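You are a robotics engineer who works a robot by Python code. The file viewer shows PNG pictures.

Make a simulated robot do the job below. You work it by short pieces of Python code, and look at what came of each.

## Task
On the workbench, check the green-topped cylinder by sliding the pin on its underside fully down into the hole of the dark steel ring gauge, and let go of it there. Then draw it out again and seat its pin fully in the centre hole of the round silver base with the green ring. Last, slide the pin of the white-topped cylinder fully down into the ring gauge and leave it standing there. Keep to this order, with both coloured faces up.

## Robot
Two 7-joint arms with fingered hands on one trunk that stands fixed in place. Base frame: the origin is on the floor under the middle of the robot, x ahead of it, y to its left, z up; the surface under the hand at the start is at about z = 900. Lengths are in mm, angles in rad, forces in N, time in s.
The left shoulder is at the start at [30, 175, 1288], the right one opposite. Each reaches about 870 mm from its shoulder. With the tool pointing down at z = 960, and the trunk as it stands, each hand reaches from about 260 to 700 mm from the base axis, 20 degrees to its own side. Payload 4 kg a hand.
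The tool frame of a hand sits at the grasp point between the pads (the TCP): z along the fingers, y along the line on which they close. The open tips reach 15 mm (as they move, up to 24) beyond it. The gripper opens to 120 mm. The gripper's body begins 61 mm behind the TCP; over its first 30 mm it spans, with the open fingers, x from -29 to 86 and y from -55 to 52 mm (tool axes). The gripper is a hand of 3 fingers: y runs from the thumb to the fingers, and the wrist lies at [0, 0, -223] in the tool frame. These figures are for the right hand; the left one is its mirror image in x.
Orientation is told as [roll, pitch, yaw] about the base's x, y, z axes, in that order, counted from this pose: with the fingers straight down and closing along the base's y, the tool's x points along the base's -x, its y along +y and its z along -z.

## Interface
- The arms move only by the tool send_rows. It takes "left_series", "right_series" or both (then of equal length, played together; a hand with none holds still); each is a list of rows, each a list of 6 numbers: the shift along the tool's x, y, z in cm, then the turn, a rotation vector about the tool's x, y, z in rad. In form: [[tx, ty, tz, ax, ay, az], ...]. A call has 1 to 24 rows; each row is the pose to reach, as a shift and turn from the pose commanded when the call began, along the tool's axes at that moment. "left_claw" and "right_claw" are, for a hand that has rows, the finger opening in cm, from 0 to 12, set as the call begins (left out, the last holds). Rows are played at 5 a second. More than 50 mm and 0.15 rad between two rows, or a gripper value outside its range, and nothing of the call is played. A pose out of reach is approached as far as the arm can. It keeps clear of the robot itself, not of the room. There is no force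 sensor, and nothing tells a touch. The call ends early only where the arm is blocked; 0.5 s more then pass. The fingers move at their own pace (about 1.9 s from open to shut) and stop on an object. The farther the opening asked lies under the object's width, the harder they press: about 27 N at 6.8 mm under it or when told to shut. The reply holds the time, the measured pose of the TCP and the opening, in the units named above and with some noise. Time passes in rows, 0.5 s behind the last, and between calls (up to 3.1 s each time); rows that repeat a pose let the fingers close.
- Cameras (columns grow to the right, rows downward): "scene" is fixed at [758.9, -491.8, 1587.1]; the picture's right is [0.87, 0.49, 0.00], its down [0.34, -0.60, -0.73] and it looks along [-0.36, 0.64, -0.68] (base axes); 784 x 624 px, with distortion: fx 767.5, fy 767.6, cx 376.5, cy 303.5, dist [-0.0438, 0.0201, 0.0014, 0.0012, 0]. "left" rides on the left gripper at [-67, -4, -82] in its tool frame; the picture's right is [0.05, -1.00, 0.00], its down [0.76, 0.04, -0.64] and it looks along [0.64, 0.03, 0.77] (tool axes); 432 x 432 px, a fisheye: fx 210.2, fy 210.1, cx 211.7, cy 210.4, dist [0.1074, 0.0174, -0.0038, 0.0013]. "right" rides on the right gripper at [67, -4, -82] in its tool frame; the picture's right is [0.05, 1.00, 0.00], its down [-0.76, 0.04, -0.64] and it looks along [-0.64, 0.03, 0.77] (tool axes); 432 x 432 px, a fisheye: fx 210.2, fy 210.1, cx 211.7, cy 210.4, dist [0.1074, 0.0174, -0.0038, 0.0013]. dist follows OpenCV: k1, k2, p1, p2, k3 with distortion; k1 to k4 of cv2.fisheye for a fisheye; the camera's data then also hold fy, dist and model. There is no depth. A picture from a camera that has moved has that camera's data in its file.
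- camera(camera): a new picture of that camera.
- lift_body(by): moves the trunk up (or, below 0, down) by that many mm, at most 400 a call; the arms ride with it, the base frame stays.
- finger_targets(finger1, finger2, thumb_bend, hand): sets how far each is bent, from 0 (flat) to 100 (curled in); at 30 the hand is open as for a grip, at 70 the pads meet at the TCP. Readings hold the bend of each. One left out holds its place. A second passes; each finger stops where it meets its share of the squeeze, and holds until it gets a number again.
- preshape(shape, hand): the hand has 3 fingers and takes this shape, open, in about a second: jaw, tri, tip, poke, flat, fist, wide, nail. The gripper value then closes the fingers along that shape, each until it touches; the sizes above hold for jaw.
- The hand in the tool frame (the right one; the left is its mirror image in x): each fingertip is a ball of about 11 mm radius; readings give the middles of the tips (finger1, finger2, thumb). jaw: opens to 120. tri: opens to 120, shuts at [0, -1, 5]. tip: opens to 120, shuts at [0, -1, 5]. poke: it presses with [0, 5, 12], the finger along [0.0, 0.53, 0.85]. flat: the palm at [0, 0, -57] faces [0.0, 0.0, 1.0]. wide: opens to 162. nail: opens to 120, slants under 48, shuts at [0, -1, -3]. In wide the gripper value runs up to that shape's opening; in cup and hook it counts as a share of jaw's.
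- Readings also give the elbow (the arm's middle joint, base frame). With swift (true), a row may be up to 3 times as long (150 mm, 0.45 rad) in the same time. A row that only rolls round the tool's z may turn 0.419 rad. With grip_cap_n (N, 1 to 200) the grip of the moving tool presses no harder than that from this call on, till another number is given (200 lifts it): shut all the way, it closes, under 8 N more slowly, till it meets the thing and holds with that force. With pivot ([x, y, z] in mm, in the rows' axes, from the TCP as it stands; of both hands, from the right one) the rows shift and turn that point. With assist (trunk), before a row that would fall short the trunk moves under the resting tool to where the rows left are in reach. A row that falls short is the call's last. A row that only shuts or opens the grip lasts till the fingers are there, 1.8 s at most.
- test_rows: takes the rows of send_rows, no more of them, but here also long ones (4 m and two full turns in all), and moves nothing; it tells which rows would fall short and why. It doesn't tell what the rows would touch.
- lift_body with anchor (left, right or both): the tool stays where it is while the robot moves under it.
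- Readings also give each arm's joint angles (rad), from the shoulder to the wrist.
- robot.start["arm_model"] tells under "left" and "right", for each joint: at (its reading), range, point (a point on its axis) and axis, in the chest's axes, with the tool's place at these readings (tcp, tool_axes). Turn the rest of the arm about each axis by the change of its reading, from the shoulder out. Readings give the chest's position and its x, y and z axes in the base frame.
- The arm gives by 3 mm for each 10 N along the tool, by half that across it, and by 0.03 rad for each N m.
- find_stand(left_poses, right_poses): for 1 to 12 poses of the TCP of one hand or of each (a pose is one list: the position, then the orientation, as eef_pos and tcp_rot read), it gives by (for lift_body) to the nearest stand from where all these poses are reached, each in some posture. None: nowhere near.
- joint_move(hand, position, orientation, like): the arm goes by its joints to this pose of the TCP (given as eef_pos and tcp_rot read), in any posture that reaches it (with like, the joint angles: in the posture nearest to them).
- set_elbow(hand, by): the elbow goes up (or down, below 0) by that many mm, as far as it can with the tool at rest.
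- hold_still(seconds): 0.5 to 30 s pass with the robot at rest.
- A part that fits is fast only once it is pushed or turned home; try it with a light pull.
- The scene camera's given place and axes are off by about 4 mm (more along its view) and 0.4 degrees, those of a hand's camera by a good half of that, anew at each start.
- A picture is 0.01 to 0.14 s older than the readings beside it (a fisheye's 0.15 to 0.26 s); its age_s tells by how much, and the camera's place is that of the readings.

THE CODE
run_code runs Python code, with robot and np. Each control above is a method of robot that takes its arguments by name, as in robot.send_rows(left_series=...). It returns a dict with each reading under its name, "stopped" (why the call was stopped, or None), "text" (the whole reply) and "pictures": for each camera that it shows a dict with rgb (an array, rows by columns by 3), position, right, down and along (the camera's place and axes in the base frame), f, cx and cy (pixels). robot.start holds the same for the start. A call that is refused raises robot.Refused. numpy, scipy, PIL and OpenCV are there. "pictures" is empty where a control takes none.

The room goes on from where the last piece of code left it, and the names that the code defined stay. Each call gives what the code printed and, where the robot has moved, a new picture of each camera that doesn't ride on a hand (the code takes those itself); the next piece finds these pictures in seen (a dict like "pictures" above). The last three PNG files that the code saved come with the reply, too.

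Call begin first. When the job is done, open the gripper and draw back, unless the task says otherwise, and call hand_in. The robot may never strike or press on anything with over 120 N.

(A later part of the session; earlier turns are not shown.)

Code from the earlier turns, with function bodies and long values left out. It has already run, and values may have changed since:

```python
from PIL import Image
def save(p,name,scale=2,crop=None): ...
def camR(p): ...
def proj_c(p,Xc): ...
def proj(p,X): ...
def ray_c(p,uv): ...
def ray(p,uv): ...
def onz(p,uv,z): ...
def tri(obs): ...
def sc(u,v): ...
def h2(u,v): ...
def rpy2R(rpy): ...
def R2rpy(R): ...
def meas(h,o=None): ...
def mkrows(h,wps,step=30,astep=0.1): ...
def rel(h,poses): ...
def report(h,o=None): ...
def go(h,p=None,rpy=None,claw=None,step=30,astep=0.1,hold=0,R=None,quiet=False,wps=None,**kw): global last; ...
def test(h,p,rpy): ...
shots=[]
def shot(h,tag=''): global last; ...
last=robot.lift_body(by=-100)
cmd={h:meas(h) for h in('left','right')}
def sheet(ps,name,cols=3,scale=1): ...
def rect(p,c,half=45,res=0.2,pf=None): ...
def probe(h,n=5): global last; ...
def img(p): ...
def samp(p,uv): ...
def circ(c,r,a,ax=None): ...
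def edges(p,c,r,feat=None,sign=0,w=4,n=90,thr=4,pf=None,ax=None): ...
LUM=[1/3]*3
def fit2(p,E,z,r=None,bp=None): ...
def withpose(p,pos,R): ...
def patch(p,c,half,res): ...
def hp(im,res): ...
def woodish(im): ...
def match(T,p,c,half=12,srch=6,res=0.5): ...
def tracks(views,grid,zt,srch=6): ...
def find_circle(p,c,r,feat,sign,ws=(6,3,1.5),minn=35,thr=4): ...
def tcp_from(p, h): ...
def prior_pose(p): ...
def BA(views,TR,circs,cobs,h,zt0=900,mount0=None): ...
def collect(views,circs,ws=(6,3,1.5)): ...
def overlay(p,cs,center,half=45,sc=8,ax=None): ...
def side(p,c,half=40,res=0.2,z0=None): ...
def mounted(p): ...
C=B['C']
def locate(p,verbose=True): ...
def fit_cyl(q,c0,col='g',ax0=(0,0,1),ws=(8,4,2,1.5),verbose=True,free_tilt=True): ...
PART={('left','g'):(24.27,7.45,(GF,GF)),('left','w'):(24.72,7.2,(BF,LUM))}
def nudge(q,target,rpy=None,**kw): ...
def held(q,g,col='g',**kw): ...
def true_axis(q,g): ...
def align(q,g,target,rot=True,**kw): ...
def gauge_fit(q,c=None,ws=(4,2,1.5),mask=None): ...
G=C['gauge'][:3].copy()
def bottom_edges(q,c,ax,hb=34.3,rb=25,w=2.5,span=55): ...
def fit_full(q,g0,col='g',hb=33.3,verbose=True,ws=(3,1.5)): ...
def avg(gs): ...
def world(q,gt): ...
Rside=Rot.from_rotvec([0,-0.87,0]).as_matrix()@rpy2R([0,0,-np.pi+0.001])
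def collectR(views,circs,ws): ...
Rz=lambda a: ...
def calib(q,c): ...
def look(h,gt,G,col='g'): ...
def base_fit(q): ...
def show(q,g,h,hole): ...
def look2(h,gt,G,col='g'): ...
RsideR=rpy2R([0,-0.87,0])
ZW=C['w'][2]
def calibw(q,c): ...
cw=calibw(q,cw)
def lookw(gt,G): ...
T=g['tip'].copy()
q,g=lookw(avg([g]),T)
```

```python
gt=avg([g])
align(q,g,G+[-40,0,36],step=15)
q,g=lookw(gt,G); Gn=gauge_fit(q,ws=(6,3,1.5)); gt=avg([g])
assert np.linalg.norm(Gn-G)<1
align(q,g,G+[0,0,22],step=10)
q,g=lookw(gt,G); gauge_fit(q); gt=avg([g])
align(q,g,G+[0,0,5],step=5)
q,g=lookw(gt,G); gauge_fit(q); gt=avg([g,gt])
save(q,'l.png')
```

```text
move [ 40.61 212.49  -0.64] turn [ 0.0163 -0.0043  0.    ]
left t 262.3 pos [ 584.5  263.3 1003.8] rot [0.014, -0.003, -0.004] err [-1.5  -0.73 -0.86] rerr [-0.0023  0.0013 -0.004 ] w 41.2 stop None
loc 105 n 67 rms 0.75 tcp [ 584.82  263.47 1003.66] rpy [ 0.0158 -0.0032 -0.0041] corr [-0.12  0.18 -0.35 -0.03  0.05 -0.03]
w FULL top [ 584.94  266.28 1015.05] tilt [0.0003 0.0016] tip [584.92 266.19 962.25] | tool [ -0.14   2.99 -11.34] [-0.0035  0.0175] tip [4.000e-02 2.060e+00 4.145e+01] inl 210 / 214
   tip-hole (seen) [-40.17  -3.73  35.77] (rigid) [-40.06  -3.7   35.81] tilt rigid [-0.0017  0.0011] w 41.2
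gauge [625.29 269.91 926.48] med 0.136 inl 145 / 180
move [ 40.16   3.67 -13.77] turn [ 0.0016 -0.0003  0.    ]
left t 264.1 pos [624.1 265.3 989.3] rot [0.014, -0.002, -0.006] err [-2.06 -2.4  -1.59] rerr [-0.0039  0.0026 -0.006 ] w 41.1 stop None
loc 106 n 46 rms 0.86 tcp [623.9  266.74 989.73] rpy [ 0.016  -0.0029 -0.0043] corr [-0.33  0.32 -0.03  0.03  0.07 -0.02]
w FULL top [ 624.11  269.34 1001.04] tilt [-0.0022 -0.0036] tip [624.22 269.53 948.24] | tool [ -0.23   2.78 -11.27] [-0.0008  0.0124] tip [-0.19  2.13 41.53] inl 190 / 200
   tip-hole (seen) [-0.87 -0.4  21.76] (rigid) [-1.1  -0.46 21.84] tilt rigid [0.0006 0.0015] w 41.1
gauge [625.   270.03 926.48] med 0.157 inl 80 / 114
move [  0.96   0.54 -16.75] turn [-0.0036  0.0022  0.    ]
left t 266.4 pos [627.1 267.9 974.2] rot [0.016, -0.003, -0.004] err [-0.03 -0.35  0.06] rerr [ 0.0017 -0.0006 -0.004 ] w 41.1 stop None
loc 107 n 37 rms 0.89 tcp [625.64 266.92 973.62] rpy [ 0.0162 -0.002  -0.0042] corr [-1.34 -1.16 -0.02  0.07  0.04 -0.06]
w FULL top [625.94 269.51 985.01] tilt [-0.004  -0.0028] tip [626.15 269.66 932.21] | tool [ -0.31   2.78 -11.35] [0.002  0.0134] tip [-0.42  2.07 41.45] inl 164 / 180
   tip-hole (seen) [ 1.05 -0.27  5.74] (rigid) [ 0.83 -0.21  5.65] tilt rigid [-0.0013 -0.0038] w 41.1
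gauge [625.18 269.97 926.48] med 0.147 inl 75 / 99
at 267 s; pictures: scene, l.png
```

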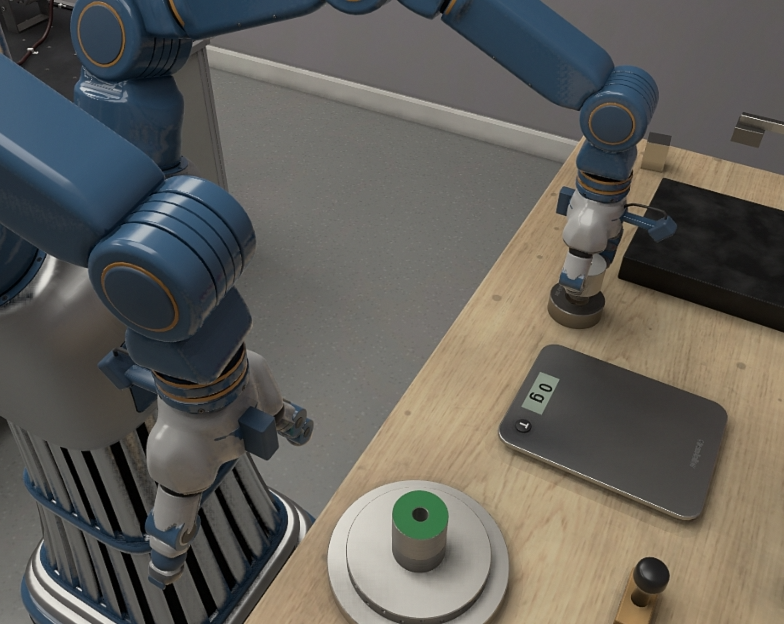

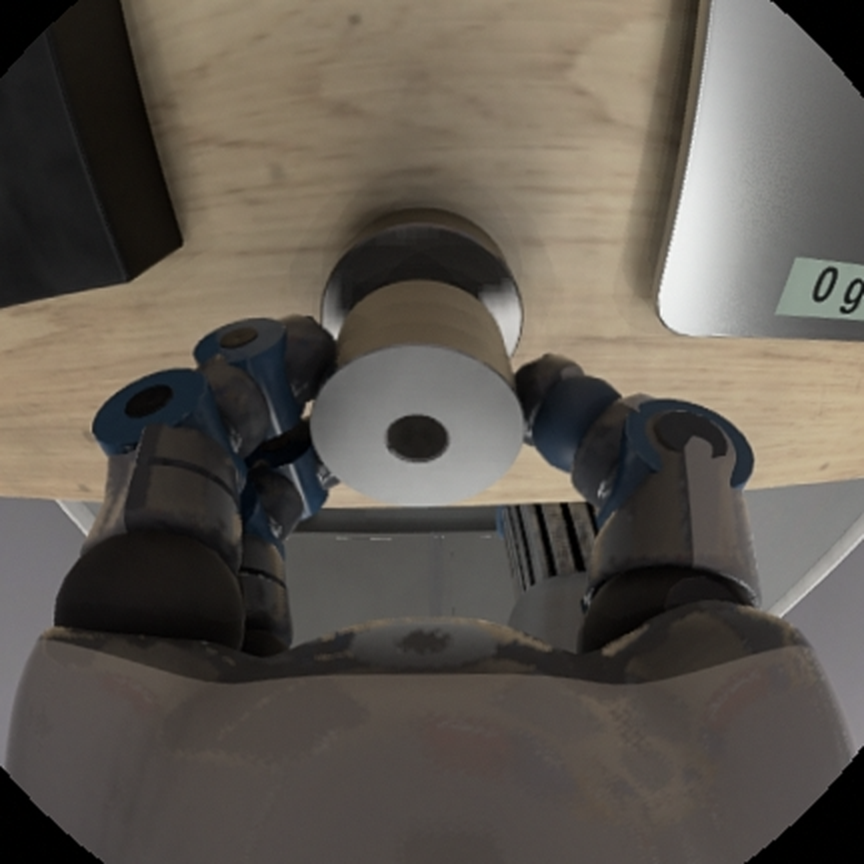

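```python
G=np.array([625.15,269.93,926.48])
for z in (3,1,-2,-5):
    w=world(q,gt); tgt=G+[0,0,z]; tgt[:2]=0.8*G[:2]+0.2*w['tip'][:2]
    align(q,w,tgt,rot=False,step=1.5,hold=1)
    q,g=lookw(gt,G); gt=avg([g,gt])
    if (g['tip']-G)[2]>z+1.3 or np.linalg.norm((g['tip']-G)[:2])>1.2: print('check'); break
gauge_fit(q); save(q,'l.png')
```

```text
move [-0.71  0.19 -2.69] turn 0
left t 267.6 pos [625.3 268.5 970.2] rot [0.016, -0.003, -0.004] err [-1.12  0.06 -1.24] rerr [ 0.0017 -0.0006 -0.004 ] w 41.1 stop None
loc 108 n 37 rms 0.93 tcp [624.89 268.25 970.6 ] rpy [ 0.0165 -0.0019 -0.0042] corr [-0.27 -0.31  0.08 -0.01  0.14  0.01]
w FULL top [625.21 270.83 982.01] tilt [-0.0036 -0.0031] tip [625.4  271.   929.21] | tool [ -0.33   2.77 -11.36] [0.0016 0.0133] tip [-0.41  2.07 41.43] inl 159 / 167
   tip-hole (seen) [0.25 1.07 2.73] (rigid) [0.13 1.1  2.68] tilt rigid [-0.0026 -0.0036] w 41.1
move [-0.15 -0.87 -1.7 ] turn 0
left t 268.8 pos [624.7 266.6 968. ] rot [0.016, -0.003, -0.004] err [-1.57 -0.97 -1.74] rerr [ 0.0017 -0.0006 -0.004 ] w 41.1 stop None
loc 109 n 36 rms 0.82 tcp [624.98 266.74 968.81] rpy [ 0.0161 -0.0025 -0.0042] corr [-0.04 -0.04  0.4   0.06  0.1  -0.04]
w FULL top [625.29 269.33 980.22] tilt [-0.0043 -0.0017] tip [625.52 269.42 927.42] | tool [ -0.33   2.78 -11.36] [0.0018 0.0144] tip [-0.42  2.02 41.43] inl 159 / 172
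   tip-hole (seen) [ 0.37 -0.51  0.94] (rigid) [ 0.3  -0.45  0.91] tilt rigid [-0.0036 -0.0029] w 41.1
move [-0.27  0.38 -2.93] turn 0
left t 270.0 pos [624.3 267.3 964.9] rot [0.016, -0.003, -0.004] err [-1.7  -0.66 -1.91] rerr [ 0.0017 -0.0006 -0.004 ] w 41.1 stop None
loc 110 n 30 rms 0.76 tcp [624.   266.81 966.07] rpy [ 0.0163 -0.0036 -0.0042] corr [-0.05 -0.04  0.78  0.11  0.03 -0.07]
w FULL top [624.29 269.37 977.49] tilt [-0.0047 -0.0021] tip [624.54 269.48 924.69] | tool [ -0.32   2.75 -11.38] [0.0011 0.0142] tip [-0.38  2.   41.42] inl 157 / 172
   tip-hole (seen) [-0.61 -0.45 -1.79] (rigid) [-0.6  -0.39 -1.82] tilt rigid [-0.0051 -0.0026] w 41.1
move [ 0.48  0.34 -3.19] turn 0
left t 271.4 pos [625.3 267.3 962.3] rot [0.016, -0.003, -0.004] err [-1.18 -0.99 -1.32] rerr [ 0.0017 -0.0006 -0.004 ] w 41.1 stop None
loc 111 n 28 rms 0.72 tcp [624.98 267.71 962.94] rpy [ 0.0166 -0.0028 -0.0043] corr [-0.69 -0.18  0.18  0.11 -0.   -0.04]
w FULL top [625.26 270.27 974.32] tilt [-0.004  -0.0045] tip [625.47 270.51 921.52] | tool [ -0.3    2.75 -11.34] [0.0011 0.012 ] tip [-0.36  2.11 41.46] inl 157 / 172
   tip-hole (seen) [ 0.32  0.58 -4.96] (rigid) [ 0.34  0.49 -4.93] tilt rigid [-0.0041 -0.0026] w 41.1
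gauge [625.19 269.91 926.48] med 0.127 inl 62 / 90
at 272 s; pictures: scene, l.png
```

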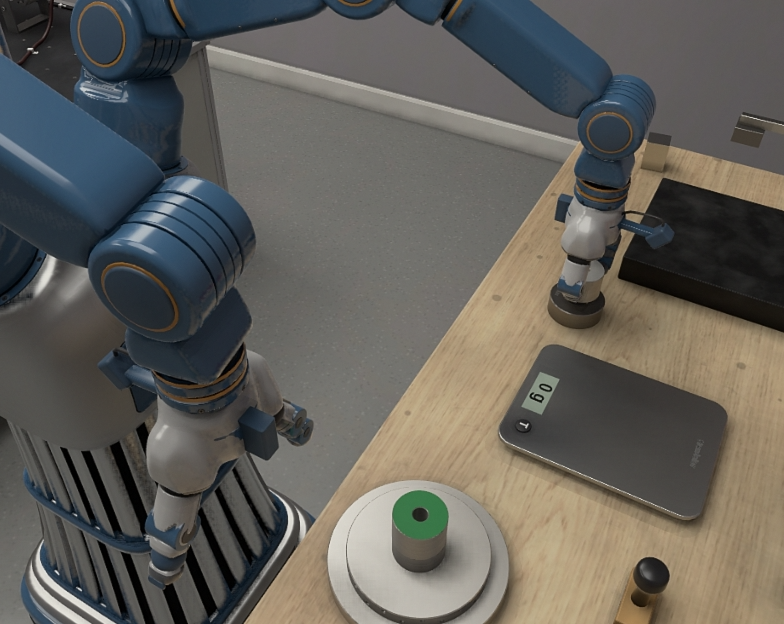

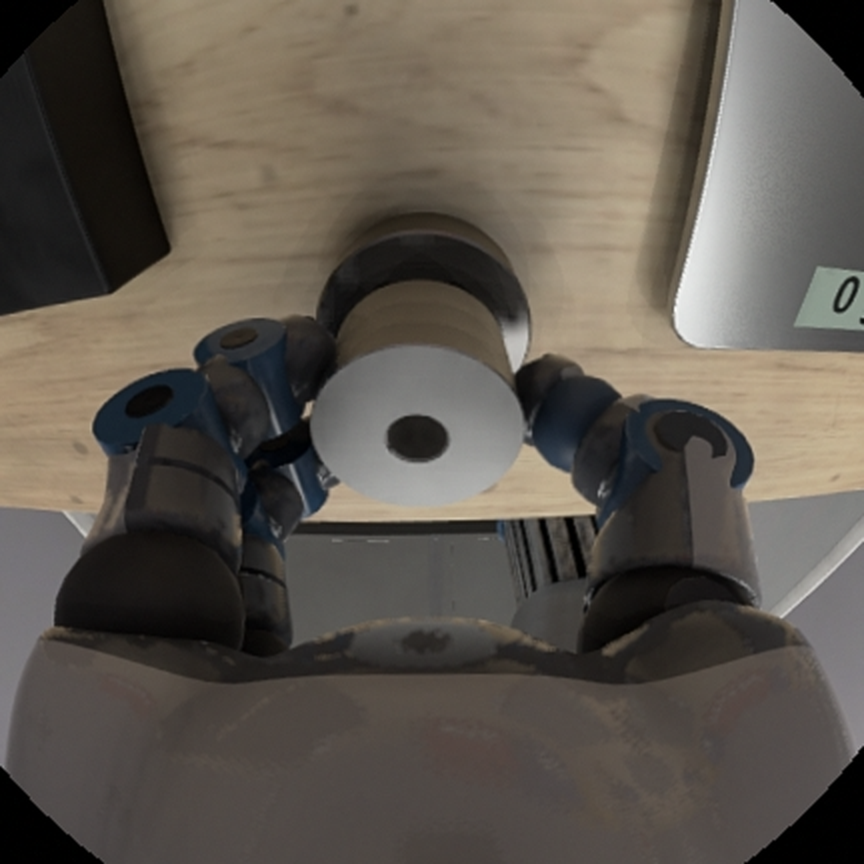

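```python
for z in (-9,-13,-16.3,-19):
    w=world(q,gt); tgt=G+[0,0,z]; tgt[:2]=0.5*G[:2]+0.5*w['tip'][:2]
    align(q,w,tgt,rot=False,step=1.5,hold=1)
    q,g=lookw(gt,G); gt=avg([g,gt])
    if (g['tip']-G)[2]>z+1.3: print('stopped following'); break
gauge_fit(q); save(q,'l.png')
```

```text
move [-0.17 -0.27 -4.05] turn 0
left t 273.1 pos [625.1 267.9 958.8] rot [0.016, -0.003, -0.004] err [-1.21 -0.12 -0.76] rerr [ 0.0017 -0.0006 -0.004 ] w 41.1 stop None
loc 112 n 27 rms 0.72 tcp [624.71 266.78 958.96] rpy [ 0.0168 -0.0041 -0.0043] corr [-0.85 -0.51  0.24  0.14 -0.01 -0.02]
w FULL top [624.98 269.34 970.33] tilt [-0.005  -0.0056] tip [625.24 269.63 917.53] | tool [ -0.3    2.75 -11.32] [0.0009 0.0111] tip [-0.35  2.16 41.47] inl 168 / 176
   tip-hole (seen) [ 0.09 -0.3  -8.95] (rigid) [ 0.12 -0.39 -8.92] tilt rigid [-0.0053 -0.0038] w 41.1
move [-0.05  0.17 -4.07] turn 0
left t 274.5 pos [625.3 267.1 954.2] rot [0.016, -0.003, -0.004] err [-0.96 -1.09 -1.3 ] rerr [ 0.0017 -0.0006 -0.004 ] w 41.1 stop None
loc 113 n 26 rms 0.69 tcp [624.35 267.05 954.31] rpy [ 0.0169 -0.004  -0.0042] corr [-1.21 -0.47  0.47  0.15 -0.01 -0.05]
w FULL top [624.62 269.59 965.65] tilt [-0.0042 -0.0065] tip [624.84 269.94 912.86] | tool [ -0.31   2.74 -11.3 ] [0.0002 0.0104] tip [-0.32  2.19 41.5 ] inl 168 / 183
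   tip-hole (seen) [-3.100e-01  1.000e-02 -1.362e+01] (rigid) [ -0.27  -0.07 -13.59] tilt rigid [-0.005  -0.0048] w 41.1
move [ 0.14  0.02 -2.69] turn 0
left t 275.7 pos [625.2 268.2 952.7] rot [0.016, -0.003, -0.004] err [-1.21 -0.01 -0.1 ] rerr [ 0.0017 -0.0006 -0.004 ] w 41.1 stop None
loc 114 n 26 rms 0.69 tcp [624.88 267.96 952.58] rpy [ 0.0166 -0.0036 -0.0041] corr [-0.18 -0.2   0.3   0.18  0.03 -0.06]
w FULL top [625.18 270.5  963.97] tilt [-0.002  -0.0053] tip [625.28 270.78 911.17] | tool [ -0.33   2.73 -11.34] [-0.0017  0.0113] tip [-0.24  2.13 41.46] inl 161 / 184
   tip-hole (seen) [  0.13   0.85 -15.31] (rigid) [  0.23   0.87 -15.33] tilt rigid [-0.0043 -0.0054] w 41.1
move [-0.09 -0.43 -3.68] turn 0
left t 277.1 pos [624.9 267.2 950.5] rot [0.016, -0.007, -0.002] err [-1.42 -0.58  1.37] rerr [ 0.0017 -0.0046 -0.002 ] w 41.1 stop None
loc 115 n 26 rms 0.74 tcp [624.34 267.23 950.67] rpy [ 0.0163 -0.0056 -0.004 ] corr [-1.05 -0.11  0.82  0.22 -0.02 -0.12]
w FULL top [624.67 269.9  962.27] tilt [ 0.0021 -0.0012] tip [624.56 269.97 909.47] | tool [ -0.38   2.86 -11.55] [-0.0078  0.0151] tip [3.000e-02 2.060e+00 4.125e+01] inl 158 / 180
   tip-hole (seen) [ -0.59   0.04 -17.01] (rigid) [ -0.27   0.12 -17.23] tilt rigid [-0.0051 -0.005 ] w 41.1
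stopped following
gauge [647.32 262.1  926.48] med 10.368 inl 2 / 64
at 278 s; pictures: scene, l.png
```

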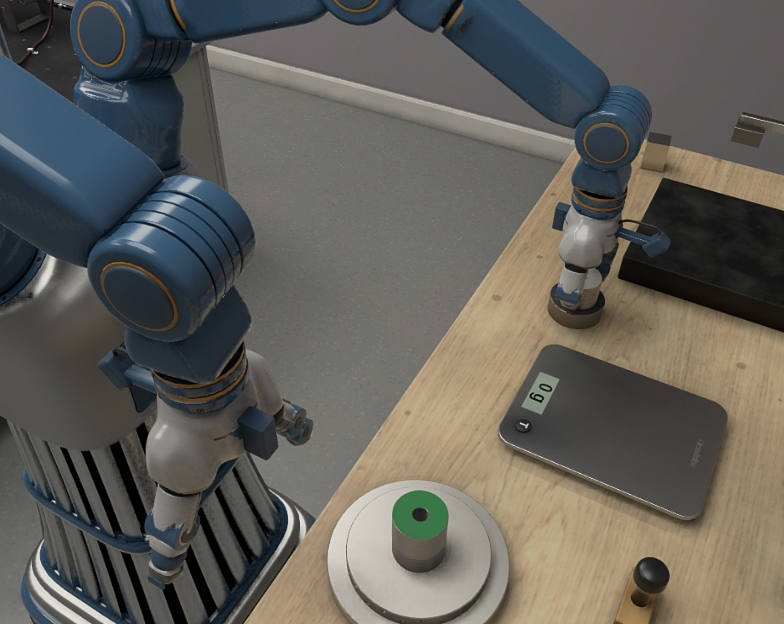

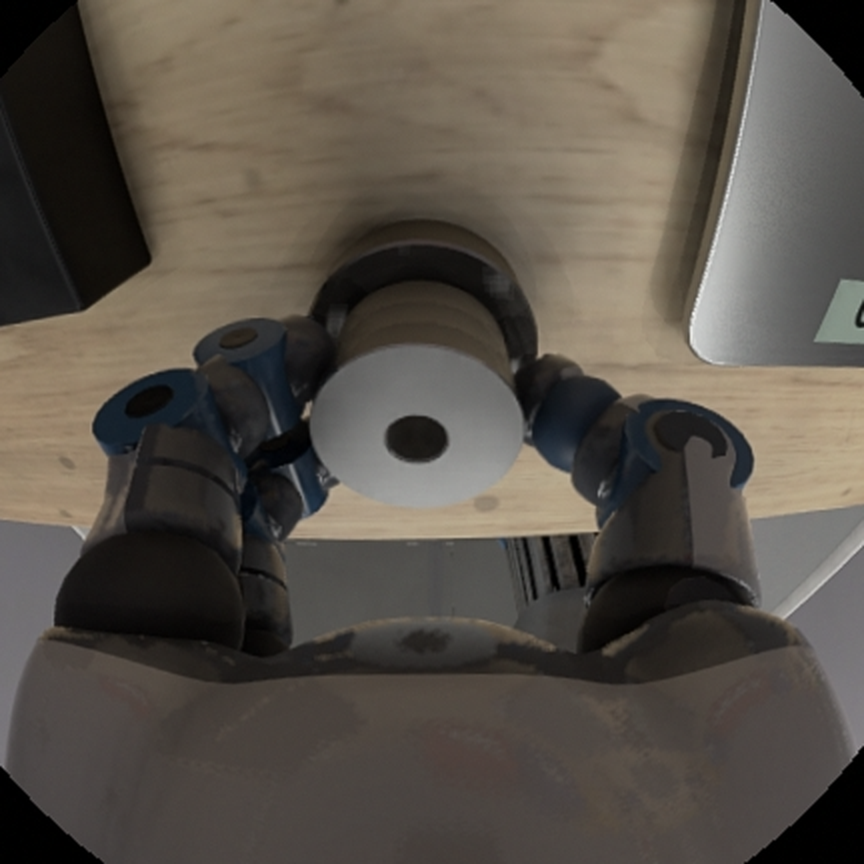

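```python
go('left',cmd['left'][0]+[0,0,1.3],hold=1)
go('left',claw=56,hold=4)
go('left',claw=78,hold=3)
go('left',cmd['left'][0]+[0,0,60],step=12)
q=locate(shot('left')); g=fit_full(q,g,'w'); gauge_fit(q)
wps=[([540,260,1040],rpy2R([0,0,0])),([540,260,1040],rpy2R([0,0,-1.57])),([540,270,1030],rpy2R([0,0,-3.13])),([540,270,1010],Rside),([560,270,955],Rside)]
t=robot.test_rows(left_series=rel('left',mkrows('left',wps,60,0.3)))['text']; print(t)
if 'every row is in reach' in t:
    go('left',wps=wps[:4],claw=120,astep=0.14); go('left',wps=wps[4:],step=15)
    p=shot('left')
    sheet([np.asarray(s['rgb'])[110:240,150:280][::-1,::-1] for s in (shots[47],p)],'o.png',2,6)
```

```text
left t 278.1 pos [624.7 266.9 950.5] rot [0.013, -0.005, -0.002] err [-1.62 -0.88  0.07] rerr [-0.0013 -0.0026 -0.002 ] w 41.1 stop None
left t 280.1 pos [624.5 266.7 950. ] rot [0.015, -0.005, -0.002] err [-1.82 -1.08 -0.43] rerr [ 0.0007 -0.0026 -0.002 ] w 56.2 stop None
left t 281.5 pos [623.9 268.  950.1] rot [0.015, -0.003, -0.002] err [-2.42  0.22 -0.33] rerr [ 0.0007 -0.0006 -0.002 ] w 77.3 stop None
left t 283.1 pos [ 625.   266.4 1010.1] rot [0.015, -0.005, -0.002] err [-1.32 -1.38 -0.33] rerr [ 0.0007 -0.0026 -0.002 ] w 77.3 stop None
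loc 116 n 82 rms 0.85 tcp [ 625.02  266.69 1010.61] rpy [ 0.0161 -0.0046 -0.0038] corr [-0.31 -0.95  0.4   0.09 -0.01 -0.05]
w FULL top [624.22 269.66 961.78] tilt [ 0.0067 -0.0007] tip [623.86 269.7  908.99] | tool [ 1.04  2.19 48.86] [-0.0113  0.0154] tip [  1.64   1.38 101.65] inl 167 / 212
gauge [625.01 269.96 926.48] med 0.135 inl 89 / 118
every row is in reach
left fingertips at the last pose, as now bent (base frame): [[553.0, 220.0, 939.0], [572.0, 221.0, 962.0], [561.0, 321.0, 952.0]]
left t 291.8 pos [ 539.5  271.1 1009. ] rot [-0.003, 0.868, 3.139] err [-0.5  1.1 -1. ] rerr [ 0.0027  0.002  -0.0009] w 118.0 stop None
left t 293.0 pos [558.5 270.8 954.8] rot [-0.005, 0.868, 3.139] err [-1.5  0.8 -0.2] rerr [0.004  0.002  0.0006] w 118.0 stop None
at 293 s; pictures: scene, o.png
```

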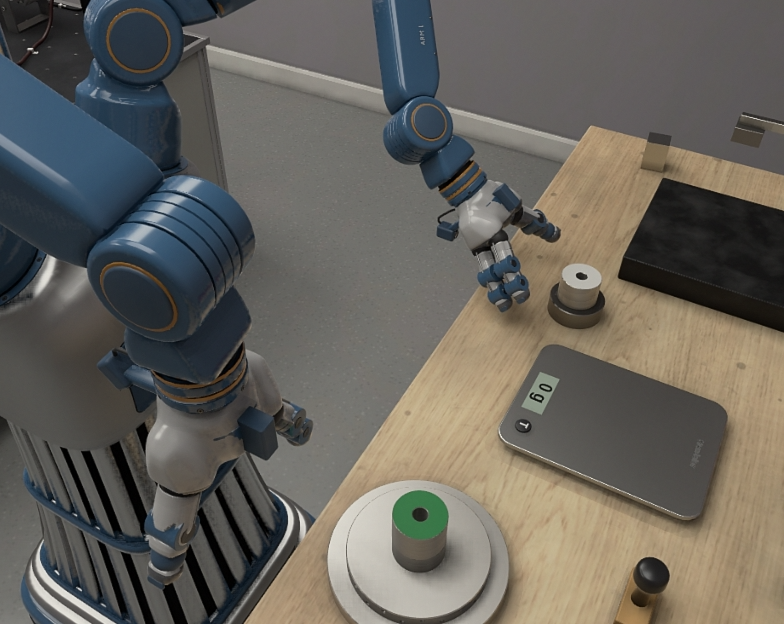

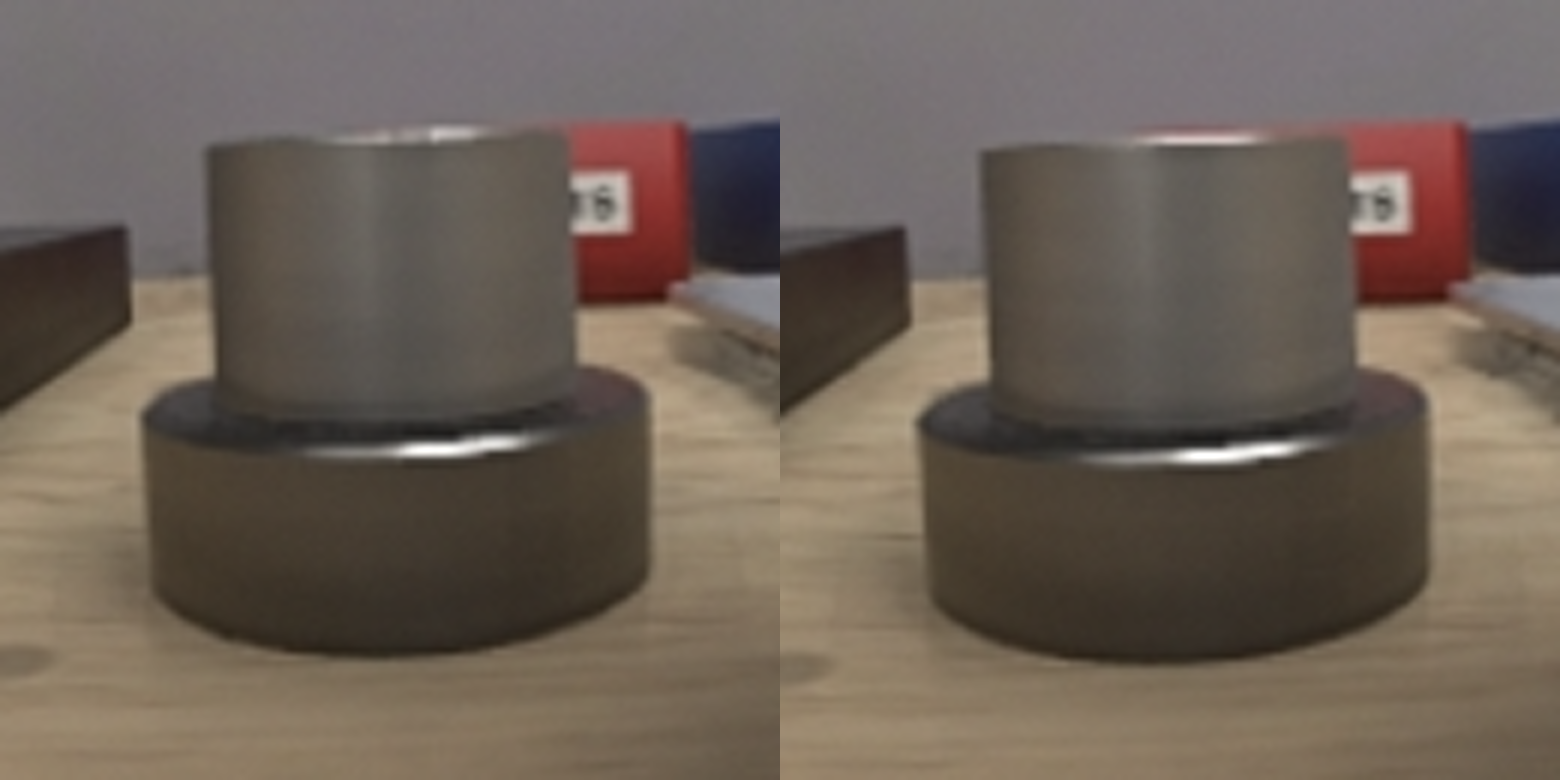

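```python
go('left',wps=[([530,270,1020],Rside),([480,300,1120],rpy2R([0,0,-3.13]))],astep=0.14)
go('right',[470,-280,1140],[0,0,0])
last=robot.hold_still(seconds=2)
s=robot.camera(camera='scene')['pictures']['scene']; save(s,'s.png',3,(320,240,660,624))
print(last['left_gripper_width'],last['right_gripper_width'])
```

```text
left t 296.1 pos [ 478.2  299.8 1117.6] rot [-0.002, -0.005, -3.136] err [-1.8 -0.2 -2.4] rerr [ 0.002  0.005 -0.006] w 118.0 stop None
right t 297.0 pos [ 469.2 -279.1 1138. ] rot [0.002, 0.001, -0.001] err [-0.8  0.9 -2. ] rerr [ 0.002  0.001 -0.001] w 119.7 stop None
118.0 119.7
at 299 s; pictures: scene, s.png
```

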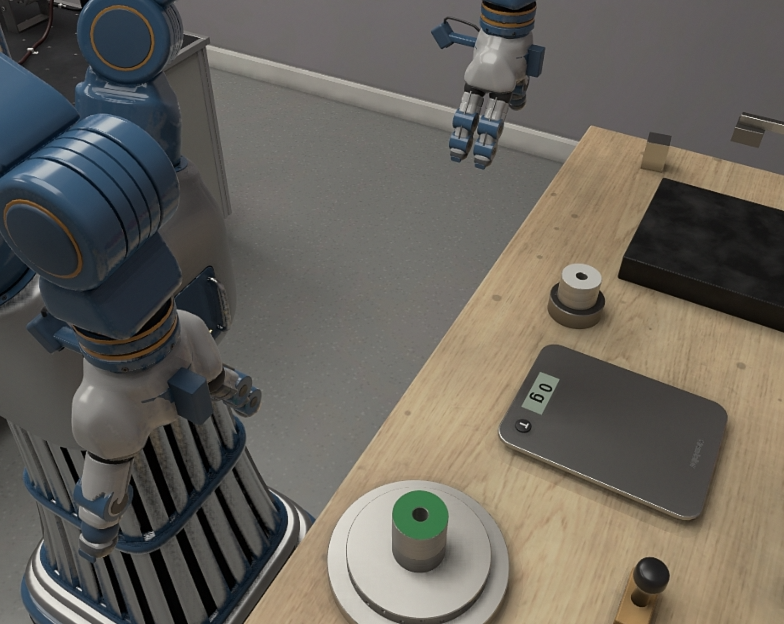

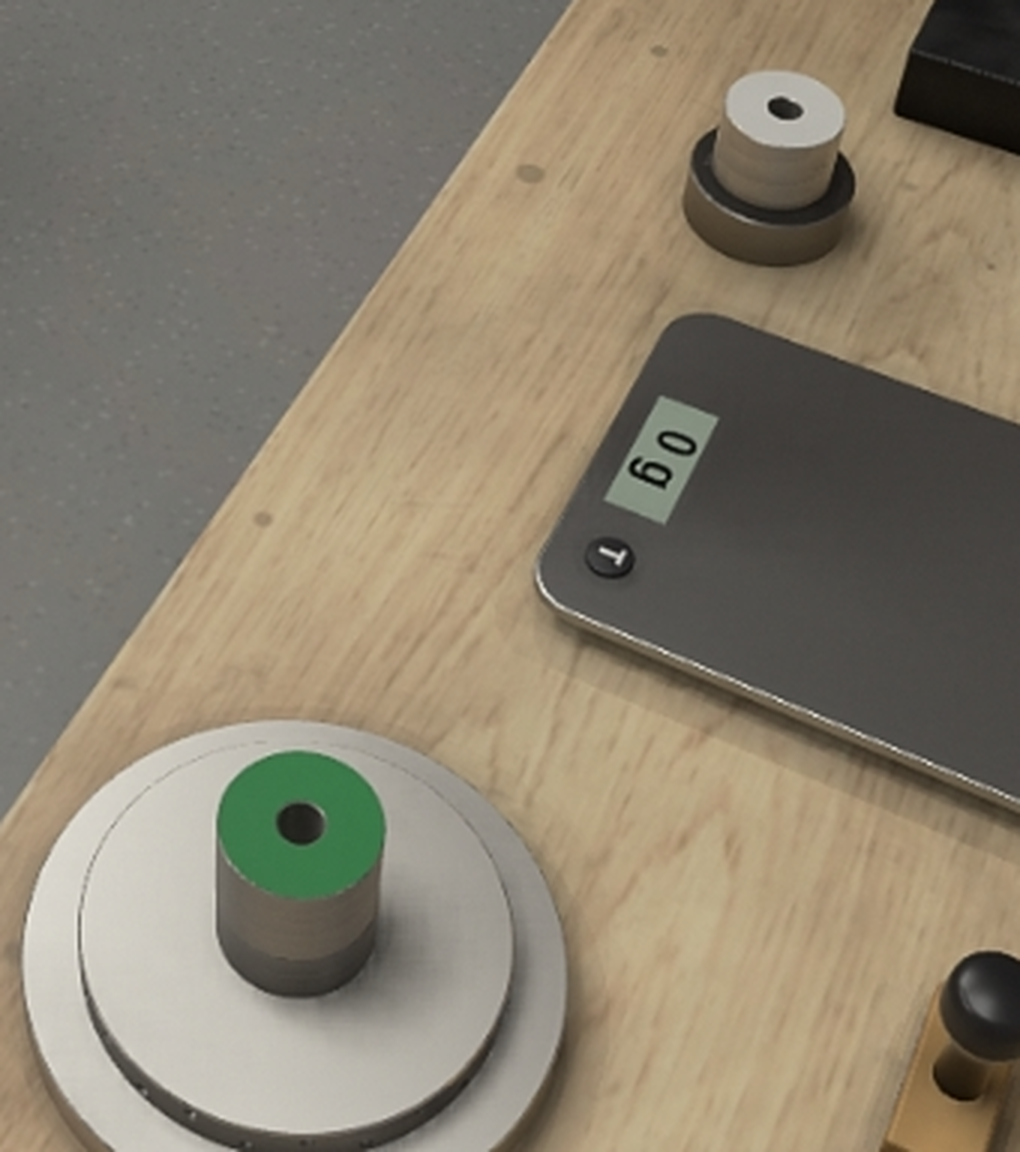

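Request:
hand_in()

```text
Handed in.
```

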